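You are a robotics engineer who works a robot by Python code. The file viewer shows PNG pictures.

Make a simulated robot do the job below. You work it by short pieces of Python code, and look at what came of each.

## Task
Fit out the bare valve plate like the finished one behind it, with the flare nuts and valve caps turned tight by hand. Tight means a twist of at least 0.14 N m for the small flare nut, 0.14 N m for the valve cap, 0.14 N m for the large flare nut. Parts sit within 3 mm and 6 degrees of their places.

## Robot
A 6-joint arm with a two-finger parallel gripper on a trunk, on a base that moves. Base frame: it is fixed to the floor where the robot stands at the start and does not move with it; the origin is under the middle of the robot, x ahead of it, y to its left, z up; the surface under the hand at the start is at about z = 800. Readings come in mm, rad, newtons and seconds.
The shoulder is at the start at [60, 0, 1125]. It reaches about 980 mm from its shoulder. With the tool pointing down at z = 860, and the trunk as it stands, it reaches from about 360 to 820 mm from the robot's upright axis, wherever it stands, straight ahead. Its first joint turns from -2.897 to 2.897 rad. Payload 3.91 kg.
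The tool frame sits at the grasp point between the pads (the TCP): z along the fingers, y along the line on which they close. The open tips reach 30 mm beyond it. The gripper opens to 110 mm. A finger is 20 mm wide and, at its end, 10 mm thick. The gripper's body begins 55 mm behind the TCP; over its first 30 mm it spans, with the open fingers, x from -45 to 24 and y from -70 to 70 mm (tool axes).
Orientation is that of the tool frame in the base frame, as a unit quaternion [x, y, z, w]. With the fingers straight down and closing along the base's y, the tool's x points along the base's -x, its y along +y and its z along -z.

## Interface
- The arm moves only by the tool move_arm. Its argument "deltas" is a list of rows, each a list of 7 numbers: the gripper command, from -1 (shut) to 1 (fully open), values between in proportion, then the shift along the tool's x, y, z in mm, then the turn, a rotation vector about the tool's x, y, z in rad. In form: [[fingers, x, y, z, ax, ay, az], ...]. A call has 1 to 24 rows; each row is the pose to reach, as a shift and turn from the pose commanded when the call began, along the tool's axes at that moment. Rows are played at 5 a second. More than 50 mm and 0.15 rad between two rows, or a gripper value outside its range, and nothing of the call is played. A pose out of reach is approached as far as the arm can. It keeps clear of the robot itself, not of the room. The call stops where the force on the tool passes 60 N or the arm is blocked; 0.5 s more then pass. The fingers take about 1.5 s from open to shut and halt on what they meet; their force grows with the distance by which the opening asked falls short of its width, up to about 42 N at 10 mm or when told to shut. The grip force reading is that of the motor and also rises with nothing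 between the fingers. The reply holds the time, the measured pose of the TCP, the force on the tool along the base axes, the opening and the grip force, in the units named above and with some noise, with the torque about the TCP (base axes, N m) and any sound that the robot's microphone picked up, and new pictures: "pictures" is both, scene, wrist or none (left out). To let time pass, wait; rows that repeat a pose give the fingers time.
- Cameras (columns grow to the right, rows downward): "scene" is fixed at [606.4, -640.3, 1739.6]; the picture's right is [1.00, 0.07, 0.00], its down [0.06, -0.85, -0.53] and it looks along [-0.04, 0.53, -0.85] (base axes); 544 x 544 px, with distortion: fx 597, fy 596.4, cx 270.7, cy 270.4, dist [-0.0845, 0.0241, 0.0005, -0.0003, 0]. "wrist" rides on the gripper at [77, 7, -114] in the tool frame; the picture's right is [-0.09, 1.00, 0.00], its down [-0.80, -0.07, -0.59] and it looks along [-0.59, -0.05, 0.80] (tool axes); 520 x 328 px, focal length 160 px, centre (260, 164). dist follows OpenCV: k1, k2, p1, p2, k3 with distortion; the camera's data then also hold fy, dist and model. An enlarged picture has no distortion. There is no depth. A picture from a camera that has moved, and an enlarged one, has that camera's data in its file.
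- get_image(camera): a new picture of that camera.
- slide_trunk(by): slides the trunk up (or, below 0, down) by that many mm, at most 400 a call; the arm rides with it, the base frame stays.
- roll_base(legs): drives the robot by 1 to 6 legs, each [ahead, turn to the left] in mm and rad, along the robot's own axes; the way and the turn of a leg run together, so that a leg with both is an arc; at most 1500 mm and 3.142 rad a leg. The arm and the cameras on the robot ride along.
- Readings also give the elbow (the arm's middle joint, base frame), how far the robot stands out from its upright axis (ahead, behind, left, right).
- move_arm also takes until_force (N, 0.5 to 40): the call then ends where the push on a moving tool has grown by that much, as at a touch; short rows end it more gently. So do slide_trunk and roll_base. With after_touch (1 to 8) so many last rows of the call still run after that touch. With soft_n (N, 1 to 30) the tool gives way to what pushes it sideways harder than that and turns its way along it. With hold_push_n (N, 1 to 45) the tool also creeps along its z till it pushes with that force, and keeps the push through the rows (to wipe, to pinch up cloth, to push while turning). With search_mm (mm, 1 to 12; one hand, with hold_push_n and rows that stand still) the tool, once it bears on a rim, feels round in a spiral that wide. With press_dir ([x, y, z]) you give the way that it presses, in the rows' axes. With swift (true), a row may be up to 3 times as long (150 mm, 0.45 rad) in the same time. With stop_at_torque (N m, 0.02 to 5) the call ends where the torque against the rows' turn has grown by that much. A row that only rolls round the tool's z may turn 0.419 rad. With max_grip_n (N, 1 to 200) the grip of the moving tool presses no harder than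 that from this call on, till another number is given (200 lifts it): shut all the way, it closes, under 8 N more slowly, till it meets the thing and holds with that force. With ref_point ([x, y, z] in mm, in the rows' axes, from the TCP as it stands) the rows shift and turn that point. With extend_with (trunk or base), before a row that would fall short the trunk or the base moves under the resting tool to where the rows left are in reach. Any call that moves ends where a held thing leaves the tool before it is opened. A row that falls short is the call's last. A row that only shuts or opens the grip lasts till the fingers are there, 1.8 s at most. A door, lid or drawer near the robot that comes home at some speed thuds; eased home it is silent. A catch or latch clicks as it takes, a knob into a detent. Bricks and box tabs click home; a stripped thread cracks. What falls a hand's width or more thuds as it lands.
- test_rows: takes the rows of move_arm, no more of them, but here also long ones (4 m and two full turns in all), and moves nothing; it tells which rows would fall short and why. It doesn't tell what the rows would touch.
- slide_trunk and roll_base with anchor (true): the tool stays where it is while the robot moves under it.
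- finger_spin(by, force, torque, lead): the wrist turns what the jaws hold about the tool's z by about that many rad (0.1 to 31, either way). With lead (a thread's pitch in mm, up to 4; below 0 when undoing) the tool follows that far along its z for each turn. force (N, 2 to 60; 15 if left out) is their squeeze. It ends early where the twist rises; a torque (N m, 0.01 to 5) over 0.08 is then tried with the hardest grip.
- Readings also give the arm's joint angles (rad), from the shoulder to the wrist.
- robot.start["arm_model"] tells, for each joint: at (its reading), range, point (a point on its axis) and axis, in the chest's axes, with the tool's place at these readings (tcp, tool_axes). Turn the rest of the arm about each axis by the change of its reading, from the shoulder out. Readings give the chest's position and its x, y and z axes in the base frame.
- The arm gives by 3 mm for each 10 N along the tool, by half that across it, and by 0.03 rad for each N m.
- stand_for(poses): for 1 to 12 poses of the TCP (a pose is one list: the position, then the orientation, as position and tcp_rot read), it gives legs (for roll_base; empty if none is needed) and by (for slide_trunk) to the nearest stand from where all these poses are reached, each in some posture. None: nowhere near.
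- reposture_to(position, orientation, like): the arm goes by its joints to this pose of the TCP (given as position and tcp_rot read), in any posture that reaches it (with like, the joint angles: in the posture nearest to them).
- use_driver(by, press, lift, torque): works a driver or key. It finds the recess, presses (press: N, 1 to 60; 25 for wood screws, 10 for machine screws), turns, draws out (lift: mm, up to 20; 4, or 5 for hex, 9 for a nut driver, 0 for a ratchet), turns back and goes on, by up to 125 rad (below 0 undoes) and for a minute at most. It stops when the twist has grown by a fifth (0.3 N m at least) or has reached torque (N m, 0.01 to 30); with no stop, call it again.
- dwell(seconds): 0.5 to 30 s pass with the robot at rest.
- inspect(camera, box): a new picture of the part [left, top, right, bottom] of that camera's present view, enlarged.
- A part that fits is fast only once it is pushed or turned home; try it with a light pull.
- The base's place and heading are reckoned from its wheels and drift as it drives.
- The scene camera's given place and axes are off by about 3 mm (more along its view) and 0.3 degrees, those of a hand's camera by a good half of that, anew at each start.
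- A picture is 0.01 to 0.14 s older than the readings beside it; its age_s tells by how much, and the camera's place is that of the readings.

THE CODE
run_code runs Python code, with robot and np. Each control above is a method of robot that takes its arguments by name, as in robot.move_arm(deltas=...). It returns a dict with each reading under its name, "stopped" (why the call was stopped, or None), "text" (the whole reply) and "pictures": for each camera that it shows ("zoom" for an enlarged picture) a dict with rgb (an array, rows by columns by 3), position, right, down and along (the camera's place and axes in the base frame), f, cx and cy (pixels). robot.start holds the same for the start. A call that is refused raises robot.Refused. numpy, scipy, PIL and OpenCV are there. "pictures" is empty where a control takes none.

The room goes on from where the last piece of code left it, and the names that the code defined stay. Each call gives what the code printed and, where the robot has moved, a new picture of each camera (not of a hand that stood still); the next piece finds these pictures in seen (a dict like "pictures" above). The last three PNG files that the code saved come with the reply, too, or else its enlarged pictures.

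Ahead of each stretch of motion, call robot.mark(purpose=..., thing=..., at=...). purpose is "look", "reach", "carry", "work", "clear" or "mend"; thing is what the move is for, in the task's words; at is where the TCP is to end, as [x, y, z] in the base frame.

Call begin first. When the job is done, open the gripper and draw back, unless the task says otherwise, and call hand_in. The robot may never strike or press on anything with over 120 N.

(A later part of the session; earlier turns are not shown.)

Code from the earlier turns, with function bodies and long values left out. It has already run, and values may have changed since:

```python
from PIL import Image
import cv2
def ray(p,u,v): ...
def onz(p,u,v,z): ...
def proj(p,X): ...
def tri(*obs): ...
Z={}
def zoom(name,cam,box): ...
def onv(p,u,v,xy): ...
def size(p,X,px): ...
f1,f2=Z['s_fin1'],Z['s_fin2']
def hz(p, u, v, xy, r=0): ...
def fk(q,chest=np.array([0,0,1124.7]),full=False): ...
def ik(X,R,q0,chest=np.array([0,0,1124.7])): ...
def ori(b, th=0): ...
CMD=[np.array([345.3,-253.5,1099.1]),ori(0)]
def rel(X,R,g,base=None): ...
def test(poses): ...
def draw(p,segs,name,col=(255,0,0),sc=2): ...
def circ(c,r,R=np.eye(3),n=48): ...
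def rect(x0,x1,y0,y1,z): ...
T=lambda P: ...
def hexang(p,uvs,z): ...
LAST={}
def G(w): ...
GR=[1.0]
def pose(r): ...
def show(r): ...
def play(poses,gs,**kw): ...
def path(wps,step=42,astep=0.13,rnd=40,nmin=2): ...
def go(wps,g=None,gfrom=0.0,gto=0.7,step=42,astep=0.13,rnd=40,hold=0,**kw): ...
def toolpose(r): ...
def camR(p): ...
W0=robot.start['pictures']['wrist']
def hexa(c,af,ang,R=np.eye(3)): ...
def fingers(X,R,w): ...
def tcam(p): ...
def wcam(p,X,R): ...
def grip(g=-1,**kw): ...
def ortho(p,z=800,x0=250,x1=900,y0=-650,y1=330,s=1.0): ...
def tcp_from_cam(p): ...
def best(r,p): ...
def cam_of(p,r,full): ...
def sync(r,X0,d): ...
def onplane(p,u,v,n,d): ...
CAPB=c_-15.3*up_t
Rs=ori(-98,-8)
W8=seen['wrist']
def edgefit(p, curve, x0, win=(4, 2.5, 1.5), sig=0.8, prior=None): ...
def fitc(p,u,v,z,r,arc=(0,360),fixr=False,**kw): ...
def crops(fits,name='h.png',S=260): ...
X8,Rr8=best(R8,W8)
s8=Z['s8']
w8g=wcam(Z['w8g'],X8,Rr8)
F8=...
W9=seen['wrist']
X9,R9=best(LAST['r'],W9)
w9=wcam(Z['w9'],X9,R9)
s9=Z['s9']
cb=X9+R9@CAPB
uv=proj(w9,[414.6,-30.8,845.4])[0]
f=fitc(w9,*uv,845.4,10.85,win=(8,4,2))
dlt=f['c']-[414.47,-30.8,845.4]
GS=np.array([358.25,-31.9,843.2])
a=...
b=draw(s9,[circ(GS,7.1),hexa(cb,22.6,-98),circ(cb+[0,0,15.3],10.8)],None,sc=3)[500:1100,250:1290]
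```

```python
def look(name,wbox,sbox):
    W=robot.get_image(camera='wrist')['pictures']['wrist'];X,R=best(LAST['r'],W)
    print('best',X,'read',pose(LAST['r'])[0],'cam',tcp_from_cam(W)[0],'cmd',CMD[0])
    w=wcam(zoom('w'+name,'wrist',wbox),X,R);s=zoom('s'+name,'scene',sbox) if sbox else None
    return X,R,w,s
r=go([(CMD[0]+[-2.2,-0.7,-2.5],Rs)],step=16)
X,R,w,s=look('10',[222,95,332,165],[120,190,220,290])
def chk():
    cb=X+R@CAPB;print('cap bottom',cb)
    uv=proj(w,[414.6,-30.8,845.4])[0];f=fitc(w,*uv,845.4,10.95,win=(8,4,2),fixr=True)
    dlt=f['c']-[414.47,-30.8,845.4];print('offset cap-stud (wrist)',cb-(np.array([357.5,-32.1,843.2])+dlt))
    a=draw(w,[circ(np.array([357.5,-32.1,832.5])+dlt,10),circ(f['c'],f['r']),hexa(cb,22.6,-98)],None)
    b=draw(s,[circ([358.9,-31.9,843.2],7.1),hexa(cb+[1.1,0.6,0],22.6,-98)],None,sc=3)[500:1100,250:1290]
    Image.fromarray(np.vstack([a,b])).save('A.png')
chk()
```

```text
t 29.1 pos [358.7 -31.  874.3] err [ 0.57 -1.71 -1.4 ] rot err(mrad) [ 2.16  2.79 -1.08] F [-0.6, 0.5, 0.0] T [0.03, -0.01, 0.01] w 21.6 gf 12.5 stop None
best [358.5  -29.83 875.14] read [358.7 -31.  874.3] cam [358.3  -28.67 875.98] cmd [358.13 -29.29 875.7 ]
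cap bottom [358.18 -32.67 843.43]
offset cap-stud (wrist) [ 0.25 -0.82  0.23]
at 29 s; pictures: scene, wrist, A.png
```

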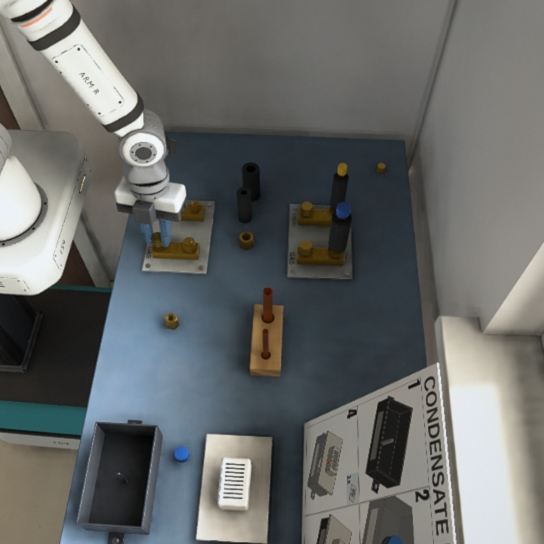

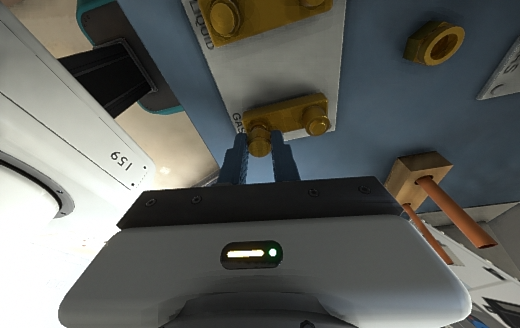

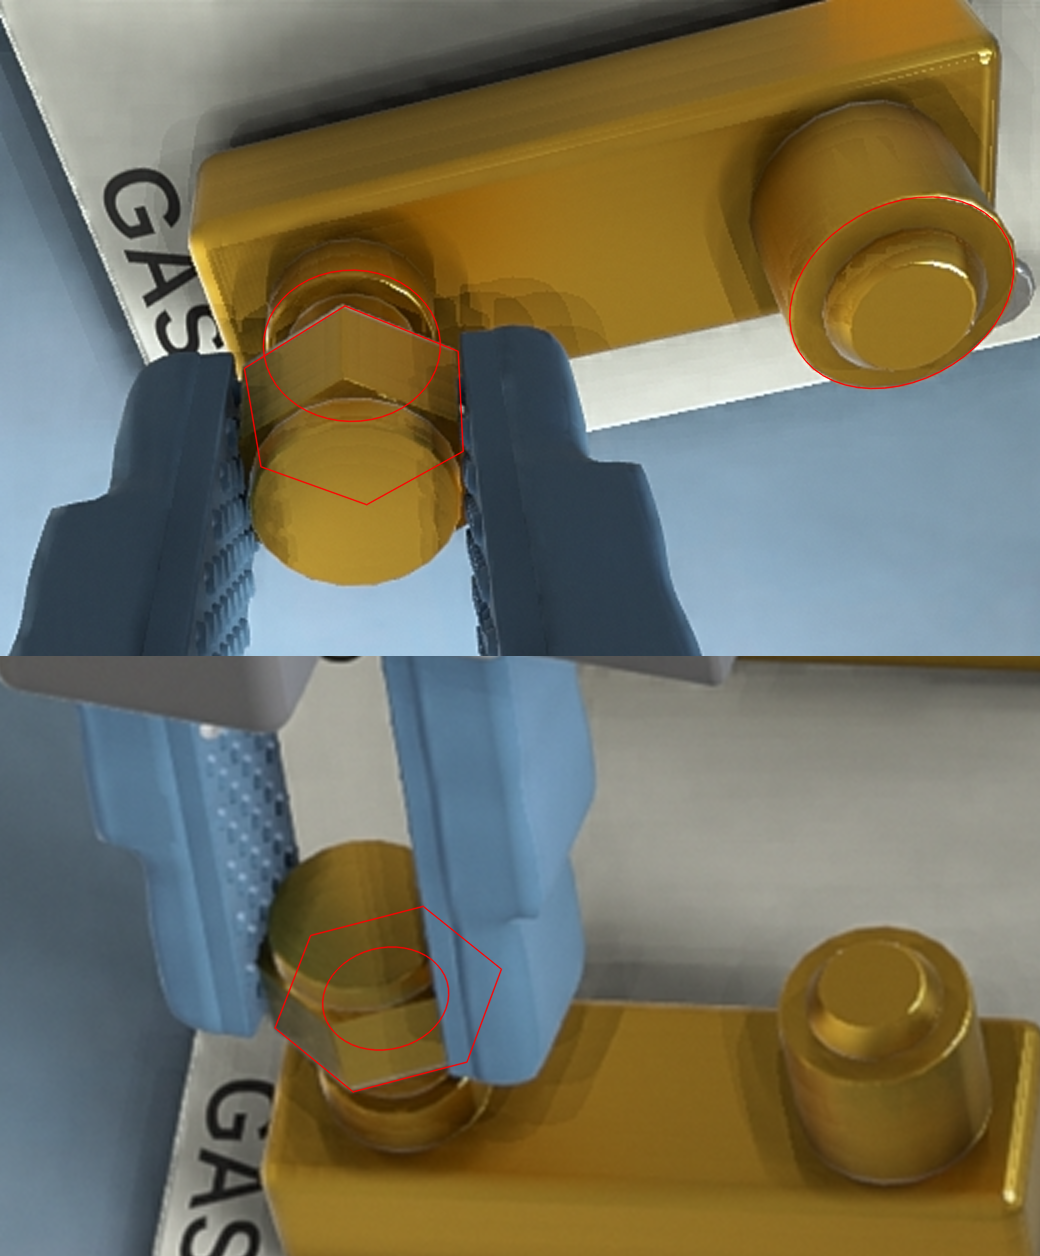

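```python
def creep(d,n,force,**kw):
    X0=CMD[0].copy();d=np.array(d,float);ps=[(X0+d*k,CMD[1]) for k in range(1,n+1)]
    r=play(ps,[GR[0]]*n,until_force=force,**kw)
    if r['stopped']: sync(r,X0,d)
    show(r);print('went',CMD[0]-X0);return r
r=creep([0,0,-1.0],15,4.0)
X,R,w,s=look('11',[222,95,332,165],[135,215,195,275])
print(X+R@CAPB)
```

```text
t 30.8 pos [358.6 -29.5 869.3] err [ 0.47 -0.21  0.  ] rot err(mrad) [ 0.65  1.48 -0.98] F [-0.9, 1.4, 0.0] T [-0.05, 0.01, -0.03] w 21.6 gf 12.7 stop stopped in row 6: the force on the tool changed by as much as was asked; the commanded pose now lies on the row's line, as far along as the tool got
went [ 0.   0.  -6.4]
best [358.16 -29.08 870.1 ] read [358.6 -29.5 869.3] cam [357.72 -28.66 870.9 ] cmd [358.13 -29.29 869.3 ]
[357.88 -31.96 838.4 ]
at 31 s; pictures: scene, wrist, 118_zoom.png, 119_zoom.png
```

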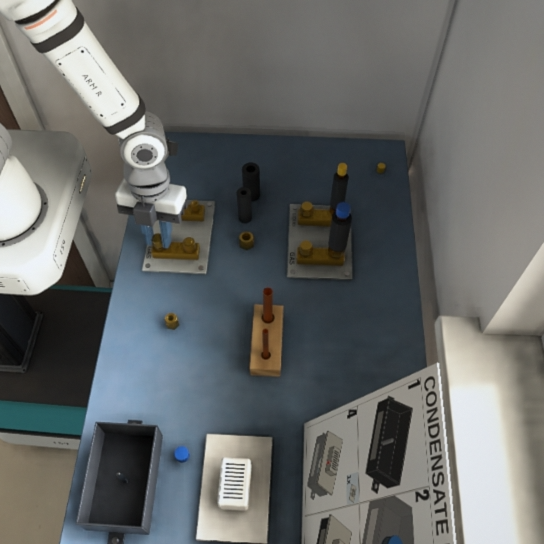

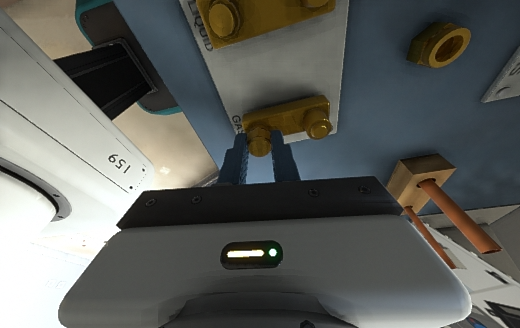

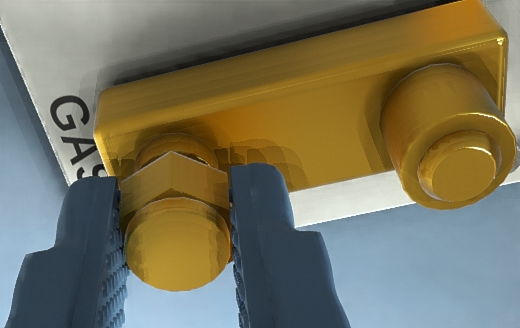

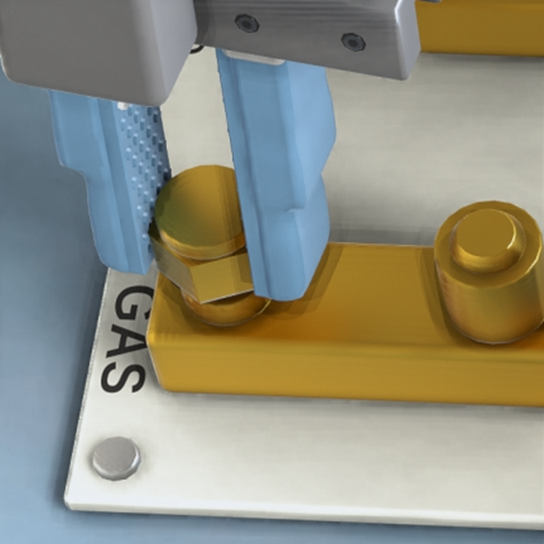

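```python
def turn(b0,b1,th,ref,push=4,tq=0.2,dstep=8,**kw):
    A=CMD[0]+CMD[1]@ref;n=int(np.ceil(abs(b1-b0)/dstep))
    bs=np.linspace(b0,b1,n+1)[1:];ps=[(A-ori(b,th)@ref,ori(b,th)) for b in bs]
    dn=CMD[1].T@np.array([0,0,-1.])
    a={}
    if push: a=dict(hold_push_n=push,press_dir=[float(v) for v in dn])
    if tq: a['stop_at_torque']=tq
    r=play(ps,[GR[0]]*len(ps),**a,**kw)
    X,R=pose(r);h=np.cross(R[:,1],[0,0,1]);y=R[:,1];bn=np.degrees(np.arctan2(y[1],y[0]))-90;bn=(bn-b1+180)%360-180+b1
    bb=bn if r['stopped'] else b1
    A2=A.copy();A2[2]=(X+R@ref)[2];CMD[1]=ori(bb,th);CMD[0]=A2-CMD[1]@ref
    F=np.array(r['wrist_force']);Tz=r['ft_torque'][2]+np.cross(-(R@ref)/1000,F)[2]
    show(r);print('b',round(bn,1),'axis point',X+R@ref,'Tz about axis',round(Tz,3));return r,bb
robot.mark(purpose='work',thing='valve cap',at=[358,-31,867])
r,bb=turn(-98,-168,-8,CAPB);print(r['text'])
X,R,w,s=look('12',[222,95,332,165],[135,215,195,275])
print(X+R@CAPB)
```

```text
t 33.0 pos [361.6 -31.6 869.8] err [ 0.89 -0.17 -0.  ] rot err(mrad) [2.67 1.55 3.26] F [-1.1, -0.9, 3.5] T [-0.06, 0.02, 0.0] w 21.6 gf 12.2 stop None
b -167.8 axis point [358.74 -32.3  838.1 ] Tz about axis -0.002
time_s: 33.0
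position: [361.6, -31.6, 869.8]
tcp_rot: [0.992, 0.106, -0.07, 0.006]
wrist_force: [-1.1, -0.9, 3.5]
ft_torque: [-0.06, 0.02, 0.0]
grip_width: 21.6
grip_force: 12.2
joint angles: [0.08, 0.286, 0.0, 2.449, -0.075, 0.543, 2.915]
elbow: [210.9, -12.9, 1397.8]
joints allow a turn about the tool's z of: [0.0, -5.934]
trunk travel left (down, up): [-450.0, 160.0]
robot x, y, heading: [0.0, 1.5, 0.002]
stands out: [479.0, 260.0, 263.0, 263.0]
chest position: [-0.5, -0.6, 1025.1]
chest axes: [[1.0, 0.0001, 0.0001], [-0.0001, 1.0, 0.0001], [-0.0001, -0.0001, 1.0]]
best [361.29 -30.44 870.55] read [361.6 -31.6 869.8] cam [360.98 -29.29 871.29] cmd [360.71 -31.43 869.8 ]
[358.41 -31.14 838.85]
at 33 s; pictures: scene, wrist, 123_zoom.png, 124_zoom.png
```

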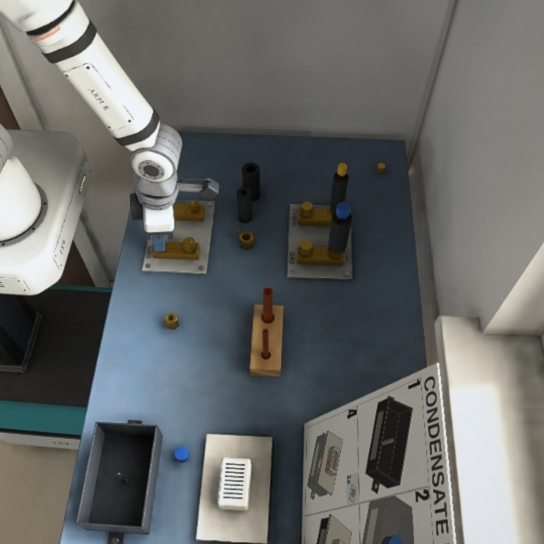

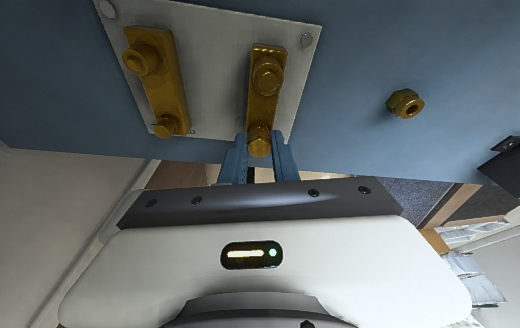

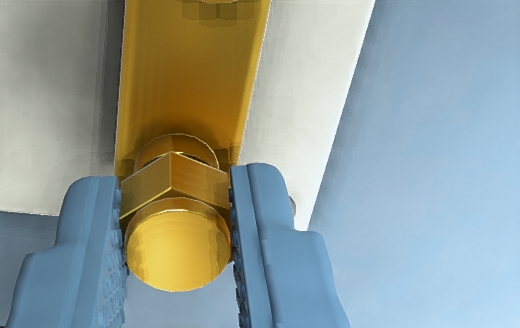

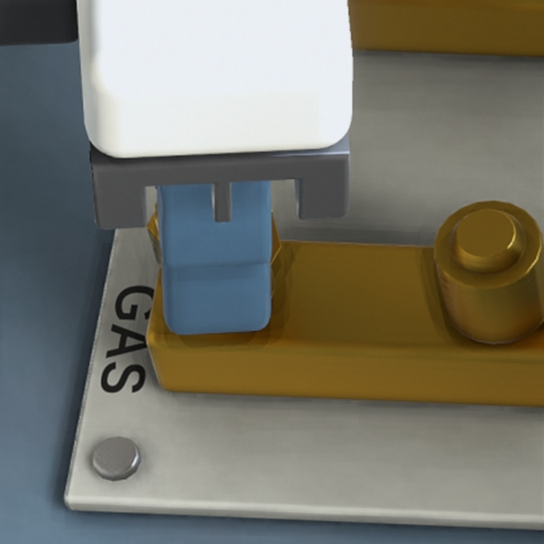

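```python
W12=seen['wrist'];X12,R12=X,R
zoom('w12g','wrist',[215,30,325,100]);zoom('w12l','wrist',[95,20,215,145]);zoom('w12n','wrist',[360,75,450,132]);zoom('w12all','wrist',[80,0,340,164])
AX=np.array([358.2,-31.5])
r=play([(CMD[0].copy(),CMD[1])],[G(34)])
zc=CMD[0][2]
ps=[];
for b in np.arange(-168+8,-108+1,7.5): 
    th=-8*(1-(b+168)/60.5);Rb=ori(b,th);ps.append((np.array([*AX,zc-31.7])-Rb@(CAPB*[th/-8,th/-8,1]),Rb))
Xv=np.array([*AX,zc-0.5]);ps.append((Xv,ori(-100)))
for b in np.linspace(-100,132,12)[1:]: ps.append((Xv,ori(b)))
ps+=[(Xv,ori(132))]
print(len(ps));r=play(ps,[G(34)]*len(ps));show(r)
X,R,w,s=look('13',[222,108,302,158],[135,215,195,275])
```

```text
21
t 38.1 pos [358.4 -31.9 867. ] err [ 0.2 -0.4 -2.3] rot err(mrad) [-1.83  0.81  8.01] F [0.3, -0.2, -0.2] T [0.02, -0.04, 0.03] w 33.7 gf 0.1 stop None
best [358.55 -31.4  867.17] read [358.4 -31.9 867. ] cam [358.71 -30.9  867.34] cmd [358.2 -31.5 869.3]
at 38 s; pictures: scene, wrist, 129_zoom.png, 133_zoom.png, 134_zoom.png
```

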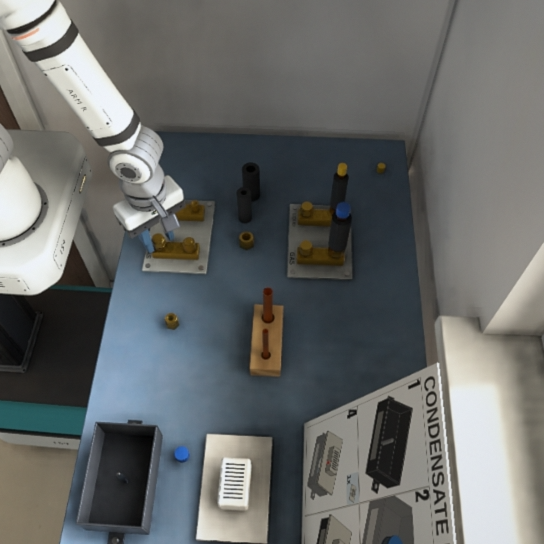

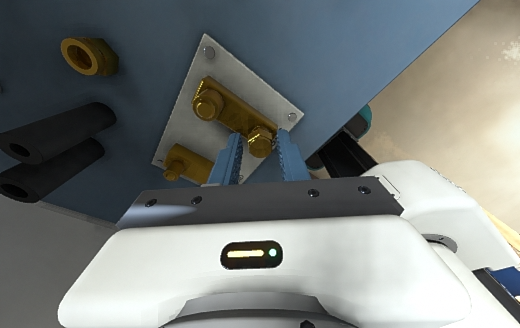

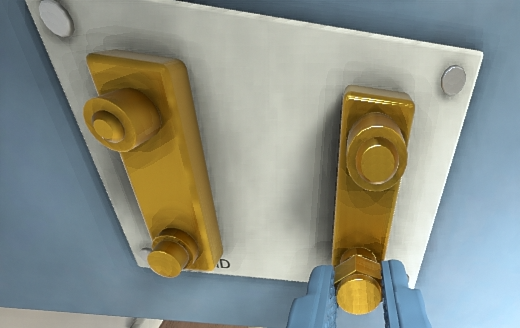

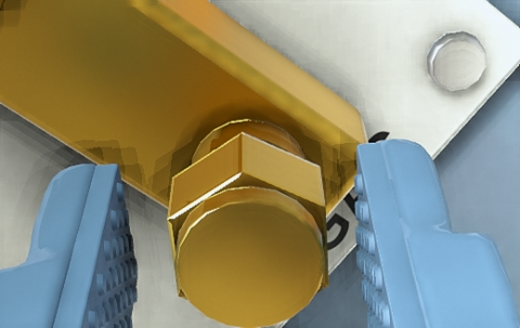

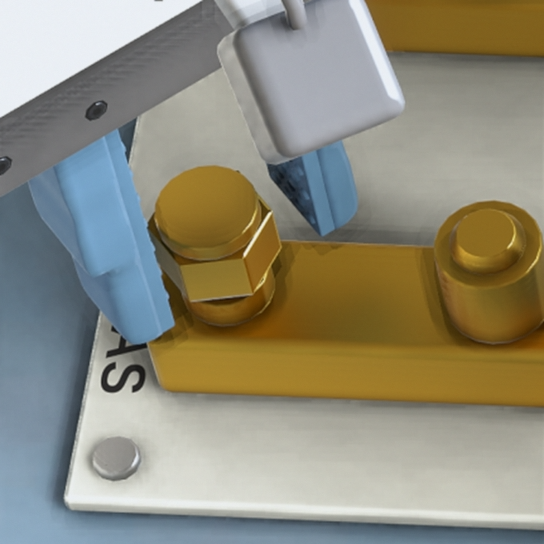

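```python
CMD[0][2]=867.1
t=tcam(Z['w13']);off=onz(t,251,262,867.1-853.5);print('cap in tool',off,onz(t,243,132,867.1-838.2))
zoom('w13all','wrist',[140,25,330,190]);W13=seen['wrist'];X13,R13=X,R
o2=np.clip(off*[0.6,1,0],-1,1)
r=play([(CMD[0]+CMD[1]@o2,CMD[1])],[-1],max_grip_n=16);show(r)
Z0=np.array([0,0,29.])
r,bb=turn(132,-168,0,Z0,push=4,tq=0.2,dstep=12.6);print(r['text'])
X,R,w,s=look('14',[222,108,302,158],[135,215,195,275])
```

```text
cap in tool [ 1.29  1.28 13.6 ] [14.3   1.28 28.9 ]
t 39.1 pos [358.2 -34.1 867.9] err [ 0.22 -1.35  0.8 ] rot err(mrad) [-2.64 -1.01 -2.75] F [-1.1, -3.7, 2.2] T [-0.01, -0.03, -0.01] w 21.7 gf 15.1 stop None
t 44.4 pos [359.6 -33.6 866.8] err [ 1.62 -0.85 -0.  ] rot err(mrad) [3.98 0.42 5.03] F [-0.7, 0.3, 3.8] T [0.1, 0.01, 0.01] w 21.5 gf 15.0 stop None
b -167.7 axis point [359.59 -33.48 837.8 ] Tz about axis 0.01
time_s: 44.4
position: [359.6, -33.6, 866.8]
tcp_rot: [0.994, 0.107, 0.0, -0.002]
wrist_force: [-0.7, 0.3, 3.8]
ft_torque: [0.1, 0.01, 0.01]
grip_width: 21.5
grip_force: 15.0
joint angles: [0.112, 0.246, 0.0, 2.532, 0.01, 0.363, 2.805]
elbow: [193.2, -14.9, 1404.9]
joints allow a turn about the tool's z of: [0.175, -5.76]
trunk travel left (down, up): [-450.0, 160.0]
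robot x, y, heading: [0.0, 1.5, 0.002]
stands out: [461.0, 260.0, 263.0, 263.0]
chest position: [-0.5, -0.2, 1025.1]
chest axes: [[1.0, 0.0001, 0.0001], [-0.0001, 1.0, -0.0003], [-0.0001, 0.0003, 1.0]]
best [359.31 -32.4  867.21] read [359.6 -33.6 866.8] cam [359.02 -31.2  867.62] cmd [357.98 -32.75 866.8 ]
at 44 s; pictures: scene, wrist, 136_zoom.png, 140_zoom.png, 141_zoom.png
```

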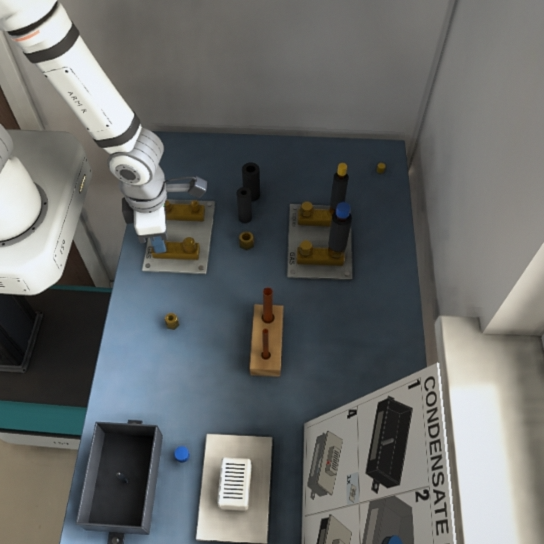

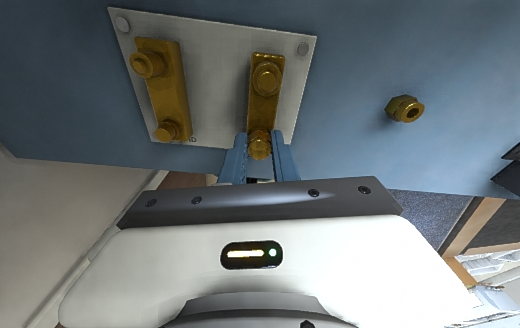

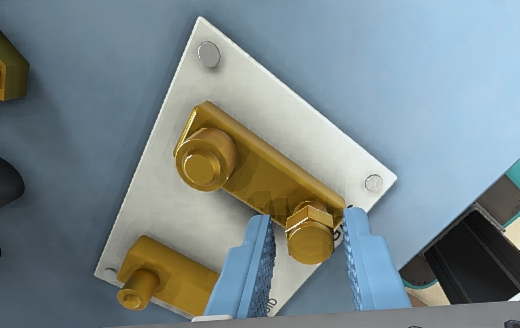

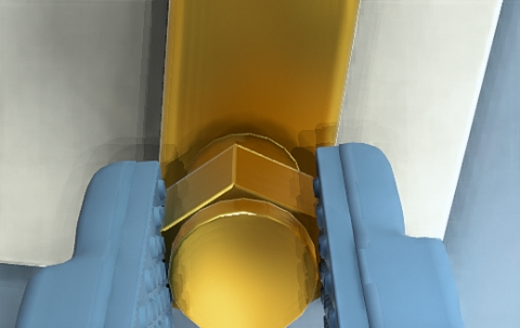

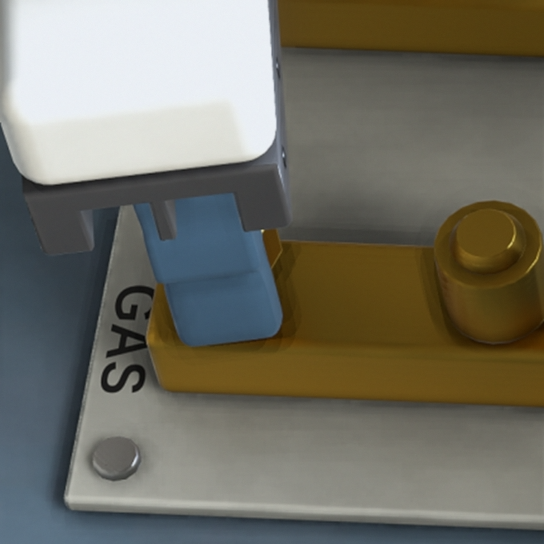

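```python
def windback(b0,b1,w=34,dz=0):
    play([(CMD[0].copy(),CMD[1])],[G(w)])
    n=int(np.ceil(abs(b1-b0)/23));bs=list(np.linspace(b0,b1,n+1)[1:]);bs=bs[:-1]+[b1-6*np.sign(b1-b0),b1]
    X=CMD[0]+[0,0,dz];r=play([(X,ori(b)) for b in bs],[G(w)]*len(bs));show(r);return r
r=windback(-168,132,dz=1.0)
X,R,w,s=look('15',[222,108,302,158],[135,215,195,275])
a=Z['s13']['rgb'][150:350,110:330];b=Z['s15']['rgb'][150:350,110:330]
Image.fromarray(cv2.resize(np.hstack([a,b]),None,fx=2.4,fy=2.4,interpolation=cv2.INTER_CUBIC)).save('A.png')
for k in('s13','s15'):
    f=fitc(Z[k],207,209,853,10.6,arc=(0,180),fixr=True,win=(6,4,2));print(k,onv(Z[k],*f['uv'],(358.9,-31.9)))
f=fitc(f1,159,303,850,10.6,arc=(0,180),fixr=True,win=(6,4,2));print('finished',f['c'],'rel. screw',f['c']-fitc(f1,77,462,806,5.3)['c'],'bare stud rel. screw',np.array([358.9,-31.9])-fitc(s8,152,410,806,5.3)['c'][:2])
```

```text
t 48.6 pos [359.9 -33.2 865.8] err [ 1.92 -0.45 -2.  ] rot err(mrad) [-1.01  2.64  1.72] F [0.2, 0.0, -0.2] T [0.0, -0.01, 0.03] w 33.5 gf 0.0 stop None
best [360.18 -32.48 866.33] read [359.9 -33.2 865.8] cam [360.46 -31.76 866.86] cmd [357.98 -32.75 867.8 ]
s13 [359.03 -31.85 854.21]
s15 [359.   -31.86 852.94]
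finished [628.54 -26.92 850.  ] rel. screw [21.43 30.38 44.  ] bare stud rel. screw [21.54 30.39]
at 49 s; pictures: scene, wrist, A.png
```

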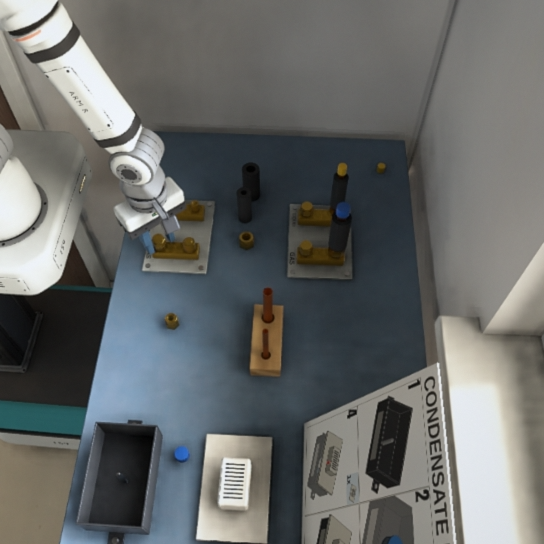

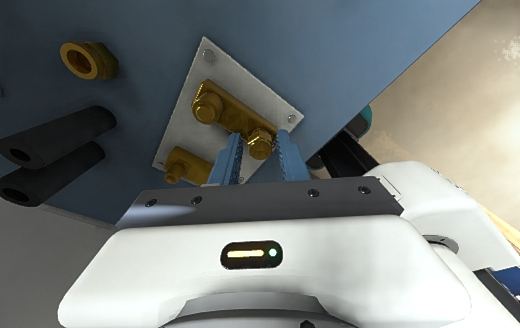

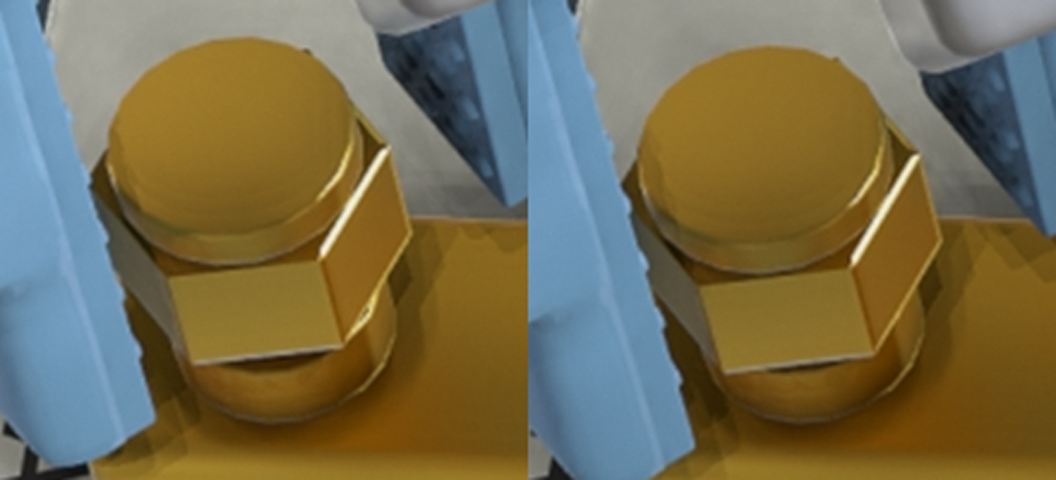

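```python
def capoff(wz,ztool):
    t=tcam(wz);uv=proj(t,[0,0,ztool])[0]
    f=fitc(t,*uv,ztool,10.7,arc=(100,260),fixr=True,win=(16,8,4,2));return f
f=capoff(Z['w15'],866.3-852.9);print(f['c']);crops([f,capoff(Z['w13'],867.2-854.2)])
CMD[0]=X.copy()
```

```text
[-0.  -0.  13.4]
at 49 s; pictures: h.png
```

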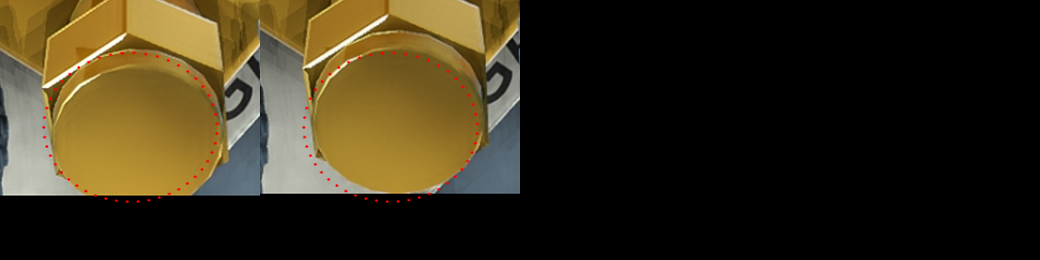

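```python
_ef=edgefit
def edgefit(p,curve,x0,**kw):
    x0=np.array(x0,float);x,e,t=_ef(p,lambda d:curve(x0+d-10),np.full(len(x0),10.),**kw);return x0+x-10,e,t
r=play([(CMD[0]+[-1.3,0.4,0],CMD[1])],[-1]);show(r)
r,bb=turn(132,-168,0,Z0,push=3,tq=0.2,dstep=12.6)
if not r['stopped']:
    r=windback(-168,132,dz=0.5)
    X,R,w,s=look('16',[222,118,302,168],[135,215,195,275])
    f=fitc(Z['s16'],207,213,852,10.6,arc=(0,180),fixr=True,win=(6,4,2));zt=onv(Z['s16'],*f['uv'],(358.9,-31.9))[2];print('cap top',zt)
    f=capoff(Z['w16'],X[2]-zt);print(f['c'],R@f['c']);crops([f])
```

```text
t 49.5 pos [357.7 -32.  865.1] err [-1.18  0.08 -1.23] rot err(mrad) [-0.81 -1.83  1.72] F [0.9, 1.0, -0.7] T [-0.01, 0.07, -0.01] w 21.6 gf 11.6 stop None
t 54.8 pos [358.3 -32.1 865.1] err [-0.58 -0.02  0.  ] rot err(mrad) [ 0.    0.   -1.15] F [0.2, 0.0, 4.7] T [0.0, 0.01, 0.01] w 21.3 gf 16.4 stop None
b -168.1 axis point [358.3 -32.1 836.1] Tz about axis 0.01
t 59.4 pos [358.  -32.  864.8] err [-0.88  0.08 -0.8 ] rot err(mrad) [-1.01  2.64  3.54] F [-0.1, -0.5, -0.8] T [0.0, -0.02, -0.02] w 34.4 gf 0.1 stop None
best [357.78 -31.86 865.19] read [358.  -32.  864.8] cam [357.56 -31.72 865.57] cmd [358.88 -32.08 865.6 ]
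cap top 851.6708376786044
[-0.02 -0.51 13.52] [  0.33   0.37 -13.52]
at 59 s; pictures: scene, wrist, h.png
```

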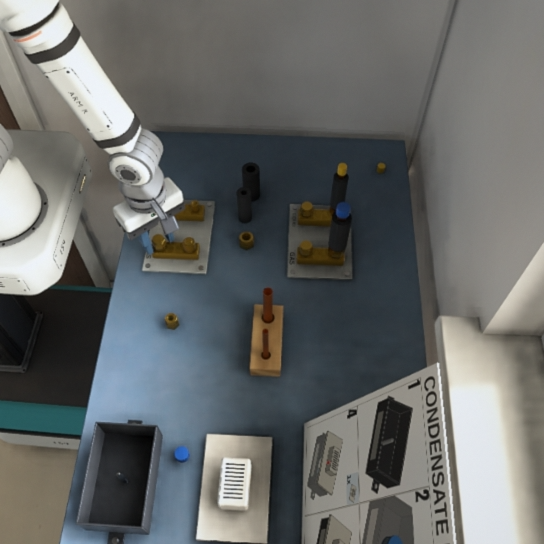

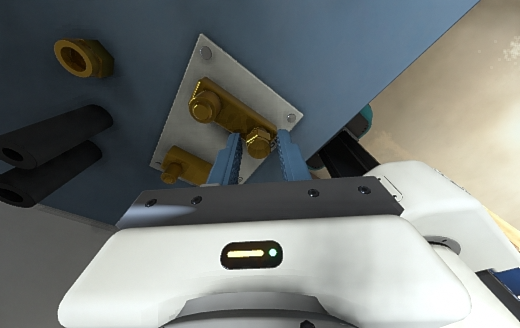

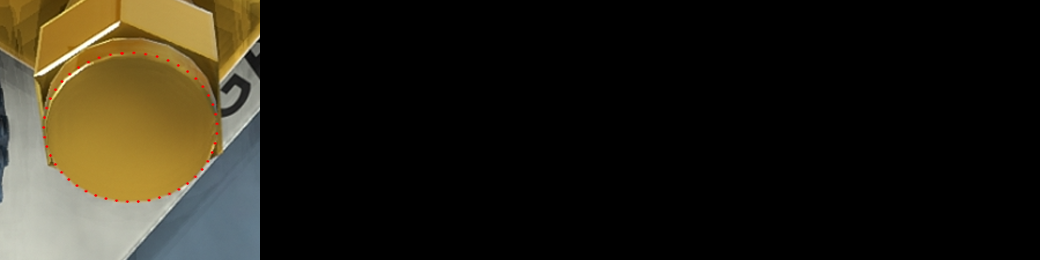

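```python
r=play([(CMD[0]+[0.2,0.2,0],CMD[1])],[-1]);show(r)
r,bb=turn(132,-168,0,Z0,push=3,tq=0.2,dstep=12.6);print(r['text'])
X,R,w,s=look('17',[222,118,302,168],[135,215,195,275])
```

```text
t 61.1 pos [357.6 -33.2 863.8] err [-1.48 -1.32 -1.8 ] rot err(mrad) [-1.01  2.64  3.54] F [-0.2, 3.8, 0.5] T [0.02, 0.04, -0.02] w 21.3 gf 16.2 stop None
t 66.4 pos [357.3 -32.9 862.7] err [-1.78 -1.02 -0.  ] rot err(mrad) [ 0.21 -1.99  1.05] F [-0.6, 0.5, 4.4] T [0.03, 0.02, -0.01] w 21.3 gf 16.1 stop None
b -167.9 axis point [357.36 -32.89 833.7 ] Tz about axis -0.01
time_s: 66.4
position: [357.3, -32.9, 862.7]
tcp_rot: [0.994, 0.105, 0.001, 0.0]
wrist_force: [-0.6, 0.5, 4.4]
ft_torque: [0.03, 0.02, -0.01]
grip_width: 21.3
grip_force: 16.1
joint angles: [0.11, 0.255, 0.0, 2.539, -0.002, 0.346, 2.824]
elbow: [194.6, -14.5, 1402.3]
joints allow a turn about the tool's z of: [0.175, -5.76]
trunk travel left (down, up): [-450.0, 160.0]
robot x, y, heading: [0.0, 1.5, 0.002]
stands out: [459.0, 260.0, 263.0, 263.0]
chest position: [-0.5, -0.4, 1025.1]
chest axes: [[1.0, 0.0001, 0.0001], [-0.0001, 1.0, -0.0001], [-0.0001, 0.0001, 1.0]]
best [357.13 -32.26 863.33] read [357.3 -32.9 862.7] cam [356.97 -31.61 863.97] cmd [359.08 -31.88 862.7 ]
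at 66 s; pictures: scene, wrist, 160_zoom.png, 161_zoom.png
```

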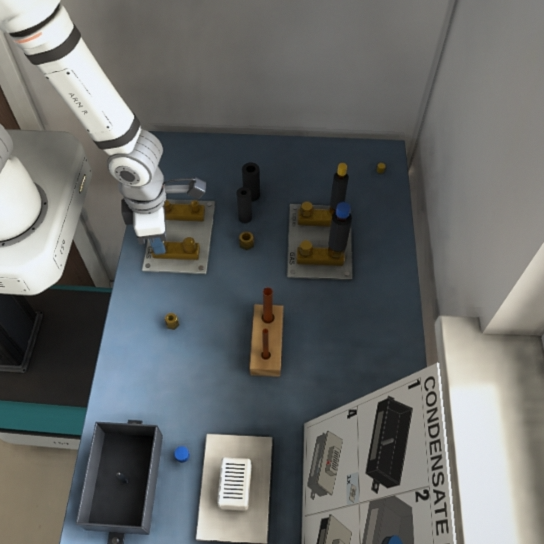

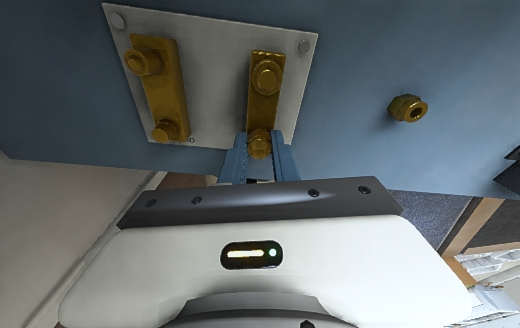

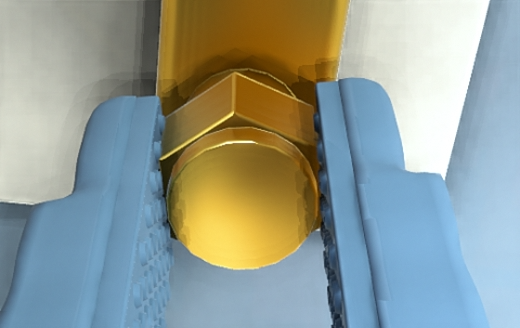

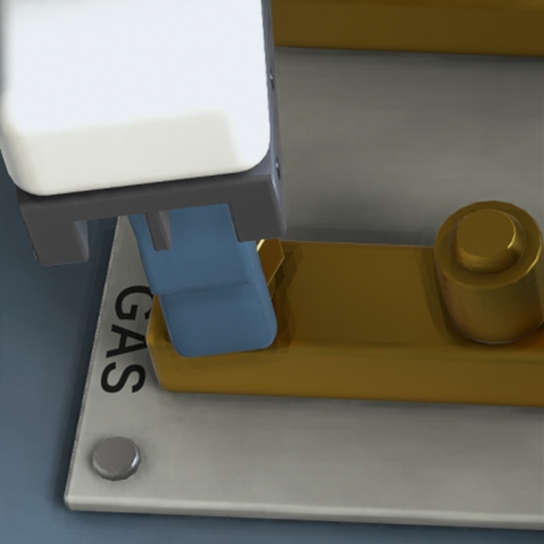

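```python
r=windback(-168,12,dz=1.2)
X,R,w,s=look('18',[222,118,302,168],[135,215,195,275])
r=play([(CMD[0]+[0.4,0.2,0],CMD[1])],[-1],max_grip_n=20);show(r)
r,bb=turn(12,-168,0,Z0,push=3,tq=0.2,dstep=7.6);print(r['text'])
X,R,w,s=look('19',[222,118,302,168],[135,215,195,275])
```

```text
t 69.8 pos [357.3 -33.2 863.7] err [-1.78 -1.32 -0.2 ] rot err(mrad) [-1.78 -2.2   7.02] F [0.0, -0.6, 0.0] T [0.02, 0.01, 0.02] w 34.3 gf 0.1 stop None
best [357.74 -32.77 863.8 ] read [357.3 -33.2 863.7] cam [358.18 -32.34 863.9 ] cmd [359.08 -31.88 863.9 ]
t 71.1 pos [357.4 -33.  864. ] err [-2.08 -1.32  0.1 ] rot err(mrad) [-1.78 -2.2   0.84] F [0.1, -0.7, 0.5] T [-0.01, -0.04, 0.0] w 21.6 gf 20.5 stop None
t 74.7 pos [358.3 -31.5 861.2] err [-1.18  0.18 -0.  ] rot err(mrad) [0.03 2.83 0.  ] F [0.2, 0.3, -0.4] T [0.03, -0.02, -0.16] w 21.6 gf 19.7 stop stopped in row 15: the torque grew by the amount asked; the commanded pose is now the measured one
b -91.1 axis point [358.22 -31.5  832.2 ] Tz about axis -0.16
time_s: 74.7
position: [358.3, -31.5, 861.2]
tcp_rot: [0.714, 0.7, -0.001, -0.001]
wrist_force: [0.2, 0.3, -0.4]
ft_torque: [0.03, -0.02, -0.16]
grip_width: 21.6
grip_force: 19.7
joint angles: [0.108, 0.253, 0.0, 2.536, 0.0, 0.353, 1.482]
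elbow: [192.9, -16.5, 1404.8]
joints allow a turn about the tool's z of: [1.571, -4.363]
trunk travel left (down, up): [-450.0, 160.0]
robot x, y, heading: [0.0, 1.5, 0.002]
stands out: [415.0, 260.0, 263.0, 263.0]
chest position: [-0.3, -0.5, 1025.0]
chest axes: [[1.0, 0.0001, 0.0], [-0.0001, 1.0, 0.0], [0.0, 0.0, 1.0]]
stopped in row 15: the torque grew by the amount asked; the commanded pose is now the measured one
best [357.97 -32.14 862.25] read [358.3 -31.5 861.2] cam [357.64 -32.78 863.3 ] cmd [359.48 -31.68 861.2 ]
at 75 s; pictures: scene, wrist, 167_zoom.png, 171_zoom.png, 172_zoom.png
```

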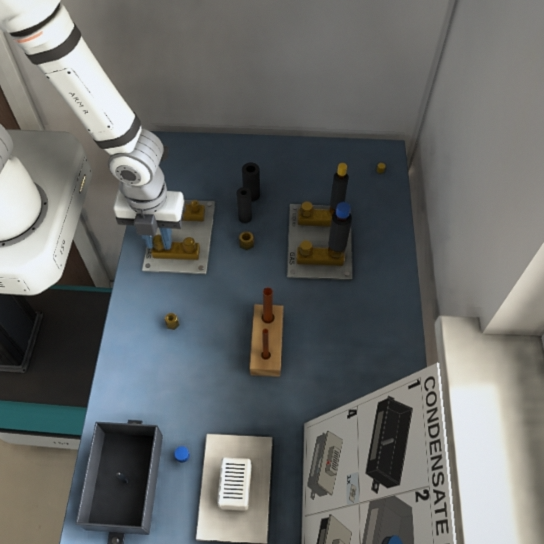

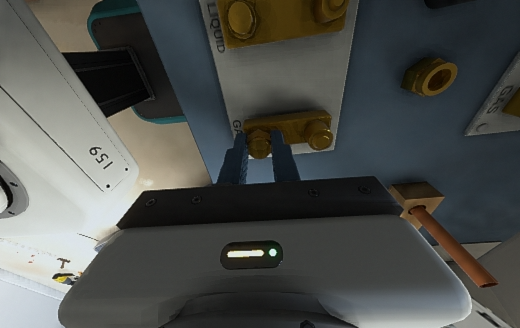

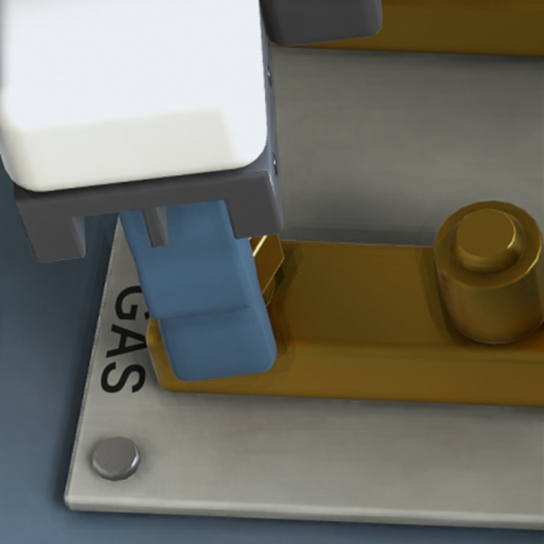

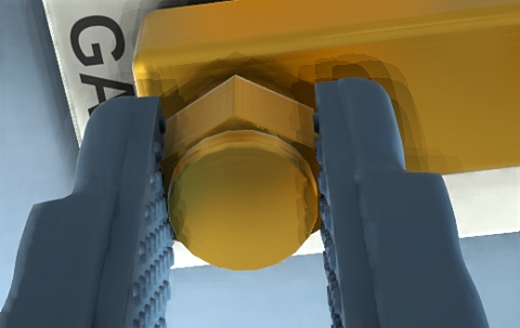

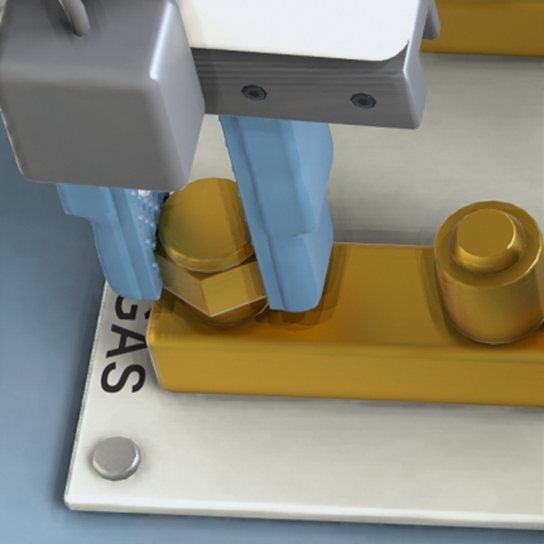

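```python
CMD[0]=X.copy()
def nip(db,th,ref,b0,n=2):
    A=CMD[0]+CMD[1]@ref
    ps=[(A-ori(b,th)@ref,ori(b,th)) for b in np.linspace(b0,b0-db,n+1)[1:]]
    r=play(ps,[GR[0]]*len(ps));X,R=pose(r);y=R[:,1];bn=np.degrees(np.arctan2(y[1],y[0]))-90;bn=(bn-b0+180)%360-180+b0
    F=np.array(r['wrist_force']);Tz=r['ft_torque'][2]+np.cross(-(R@ref)/1000,F)[2]
    show(r);print('b',round(bn,1),'Tz about axis',round(Tz,3));return r,b0-db,Tz
r,bb,Tz=nip(4,0,Z0,bb)
zoom('w20','wrist',[222,118,302,168]);
```

```text
t 75.8 pos [358.3 -31.4 861.2] err [ 0.33  0.74 -1.05] rot err(mrad) [ 0.13  2.82 21.75] F [-1.0, -1.1, 0.4] T [0.0, 0.05, 0.28] w 21.6 gf 20.0 stop None
b -93.9 Tz about axis 0.28
at 76 s; pictures: scene, wrist, 175_zoom.png
```

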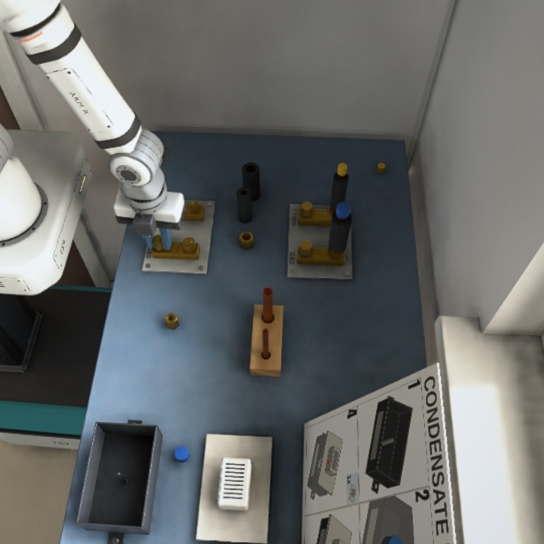

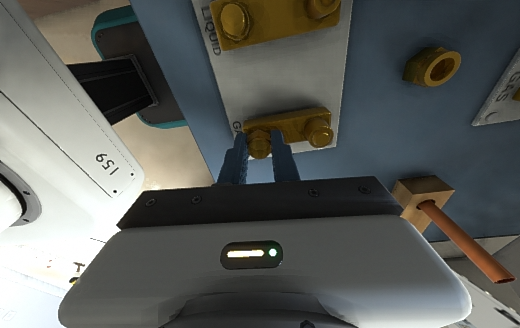

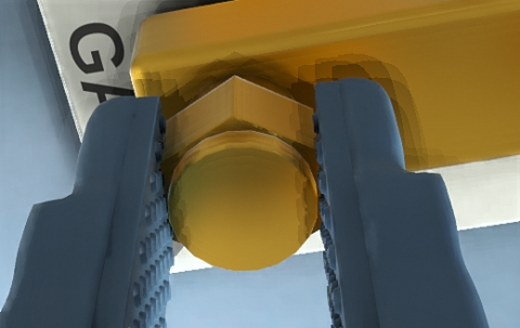

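```python
def up2(p,k=2): return cv2.resize(p['rgb'],None,fx=k,fy=k,interpolation=cv2.INTER_CUBIC)
Image.fromarray(np.vstack([up2(W0),up2(W12)])).save('A.png')
Image.fromarray(np.vstack([up2(W13),up2(W8)])).save('B.png')
for u,v in[(155,10),(90,78),(165,15),(0,40),(262,20),(350,25)]: print((u,v),onz(W0,u,v,0),onz(W0,u,v,450))
print('table right end',onz(W0,29,84,800),onz(W0,127,195,800))
```

```text
(155, 10) [  59.26 -808.46    0.  ] [ 137.1  -600.18  450.  ]
(90, 78) [  340.69 -1404.09     0.  ] [ 314.09 -974.76  450.  ]
(165, 15) [  83.71 -762.54   -0.  ] [ 152.47 -571.3   450.  ]
(0, 40) [  102.4  -1795.55     0.  ] [  164.22 -1220.95   450.  ]
(262, 20) [ 152.56 -224.82    0.  ] [ 195.77 -233.13  450.  ]
(350, 25) [218.78 276.74   0.  ] [237.42  82.3  450.  ]
table right end [ 292.46 -791.99  800.  ] [ 671.86 -782.59  800.  ]
at 76 s; pictures: A.png, B.png
```

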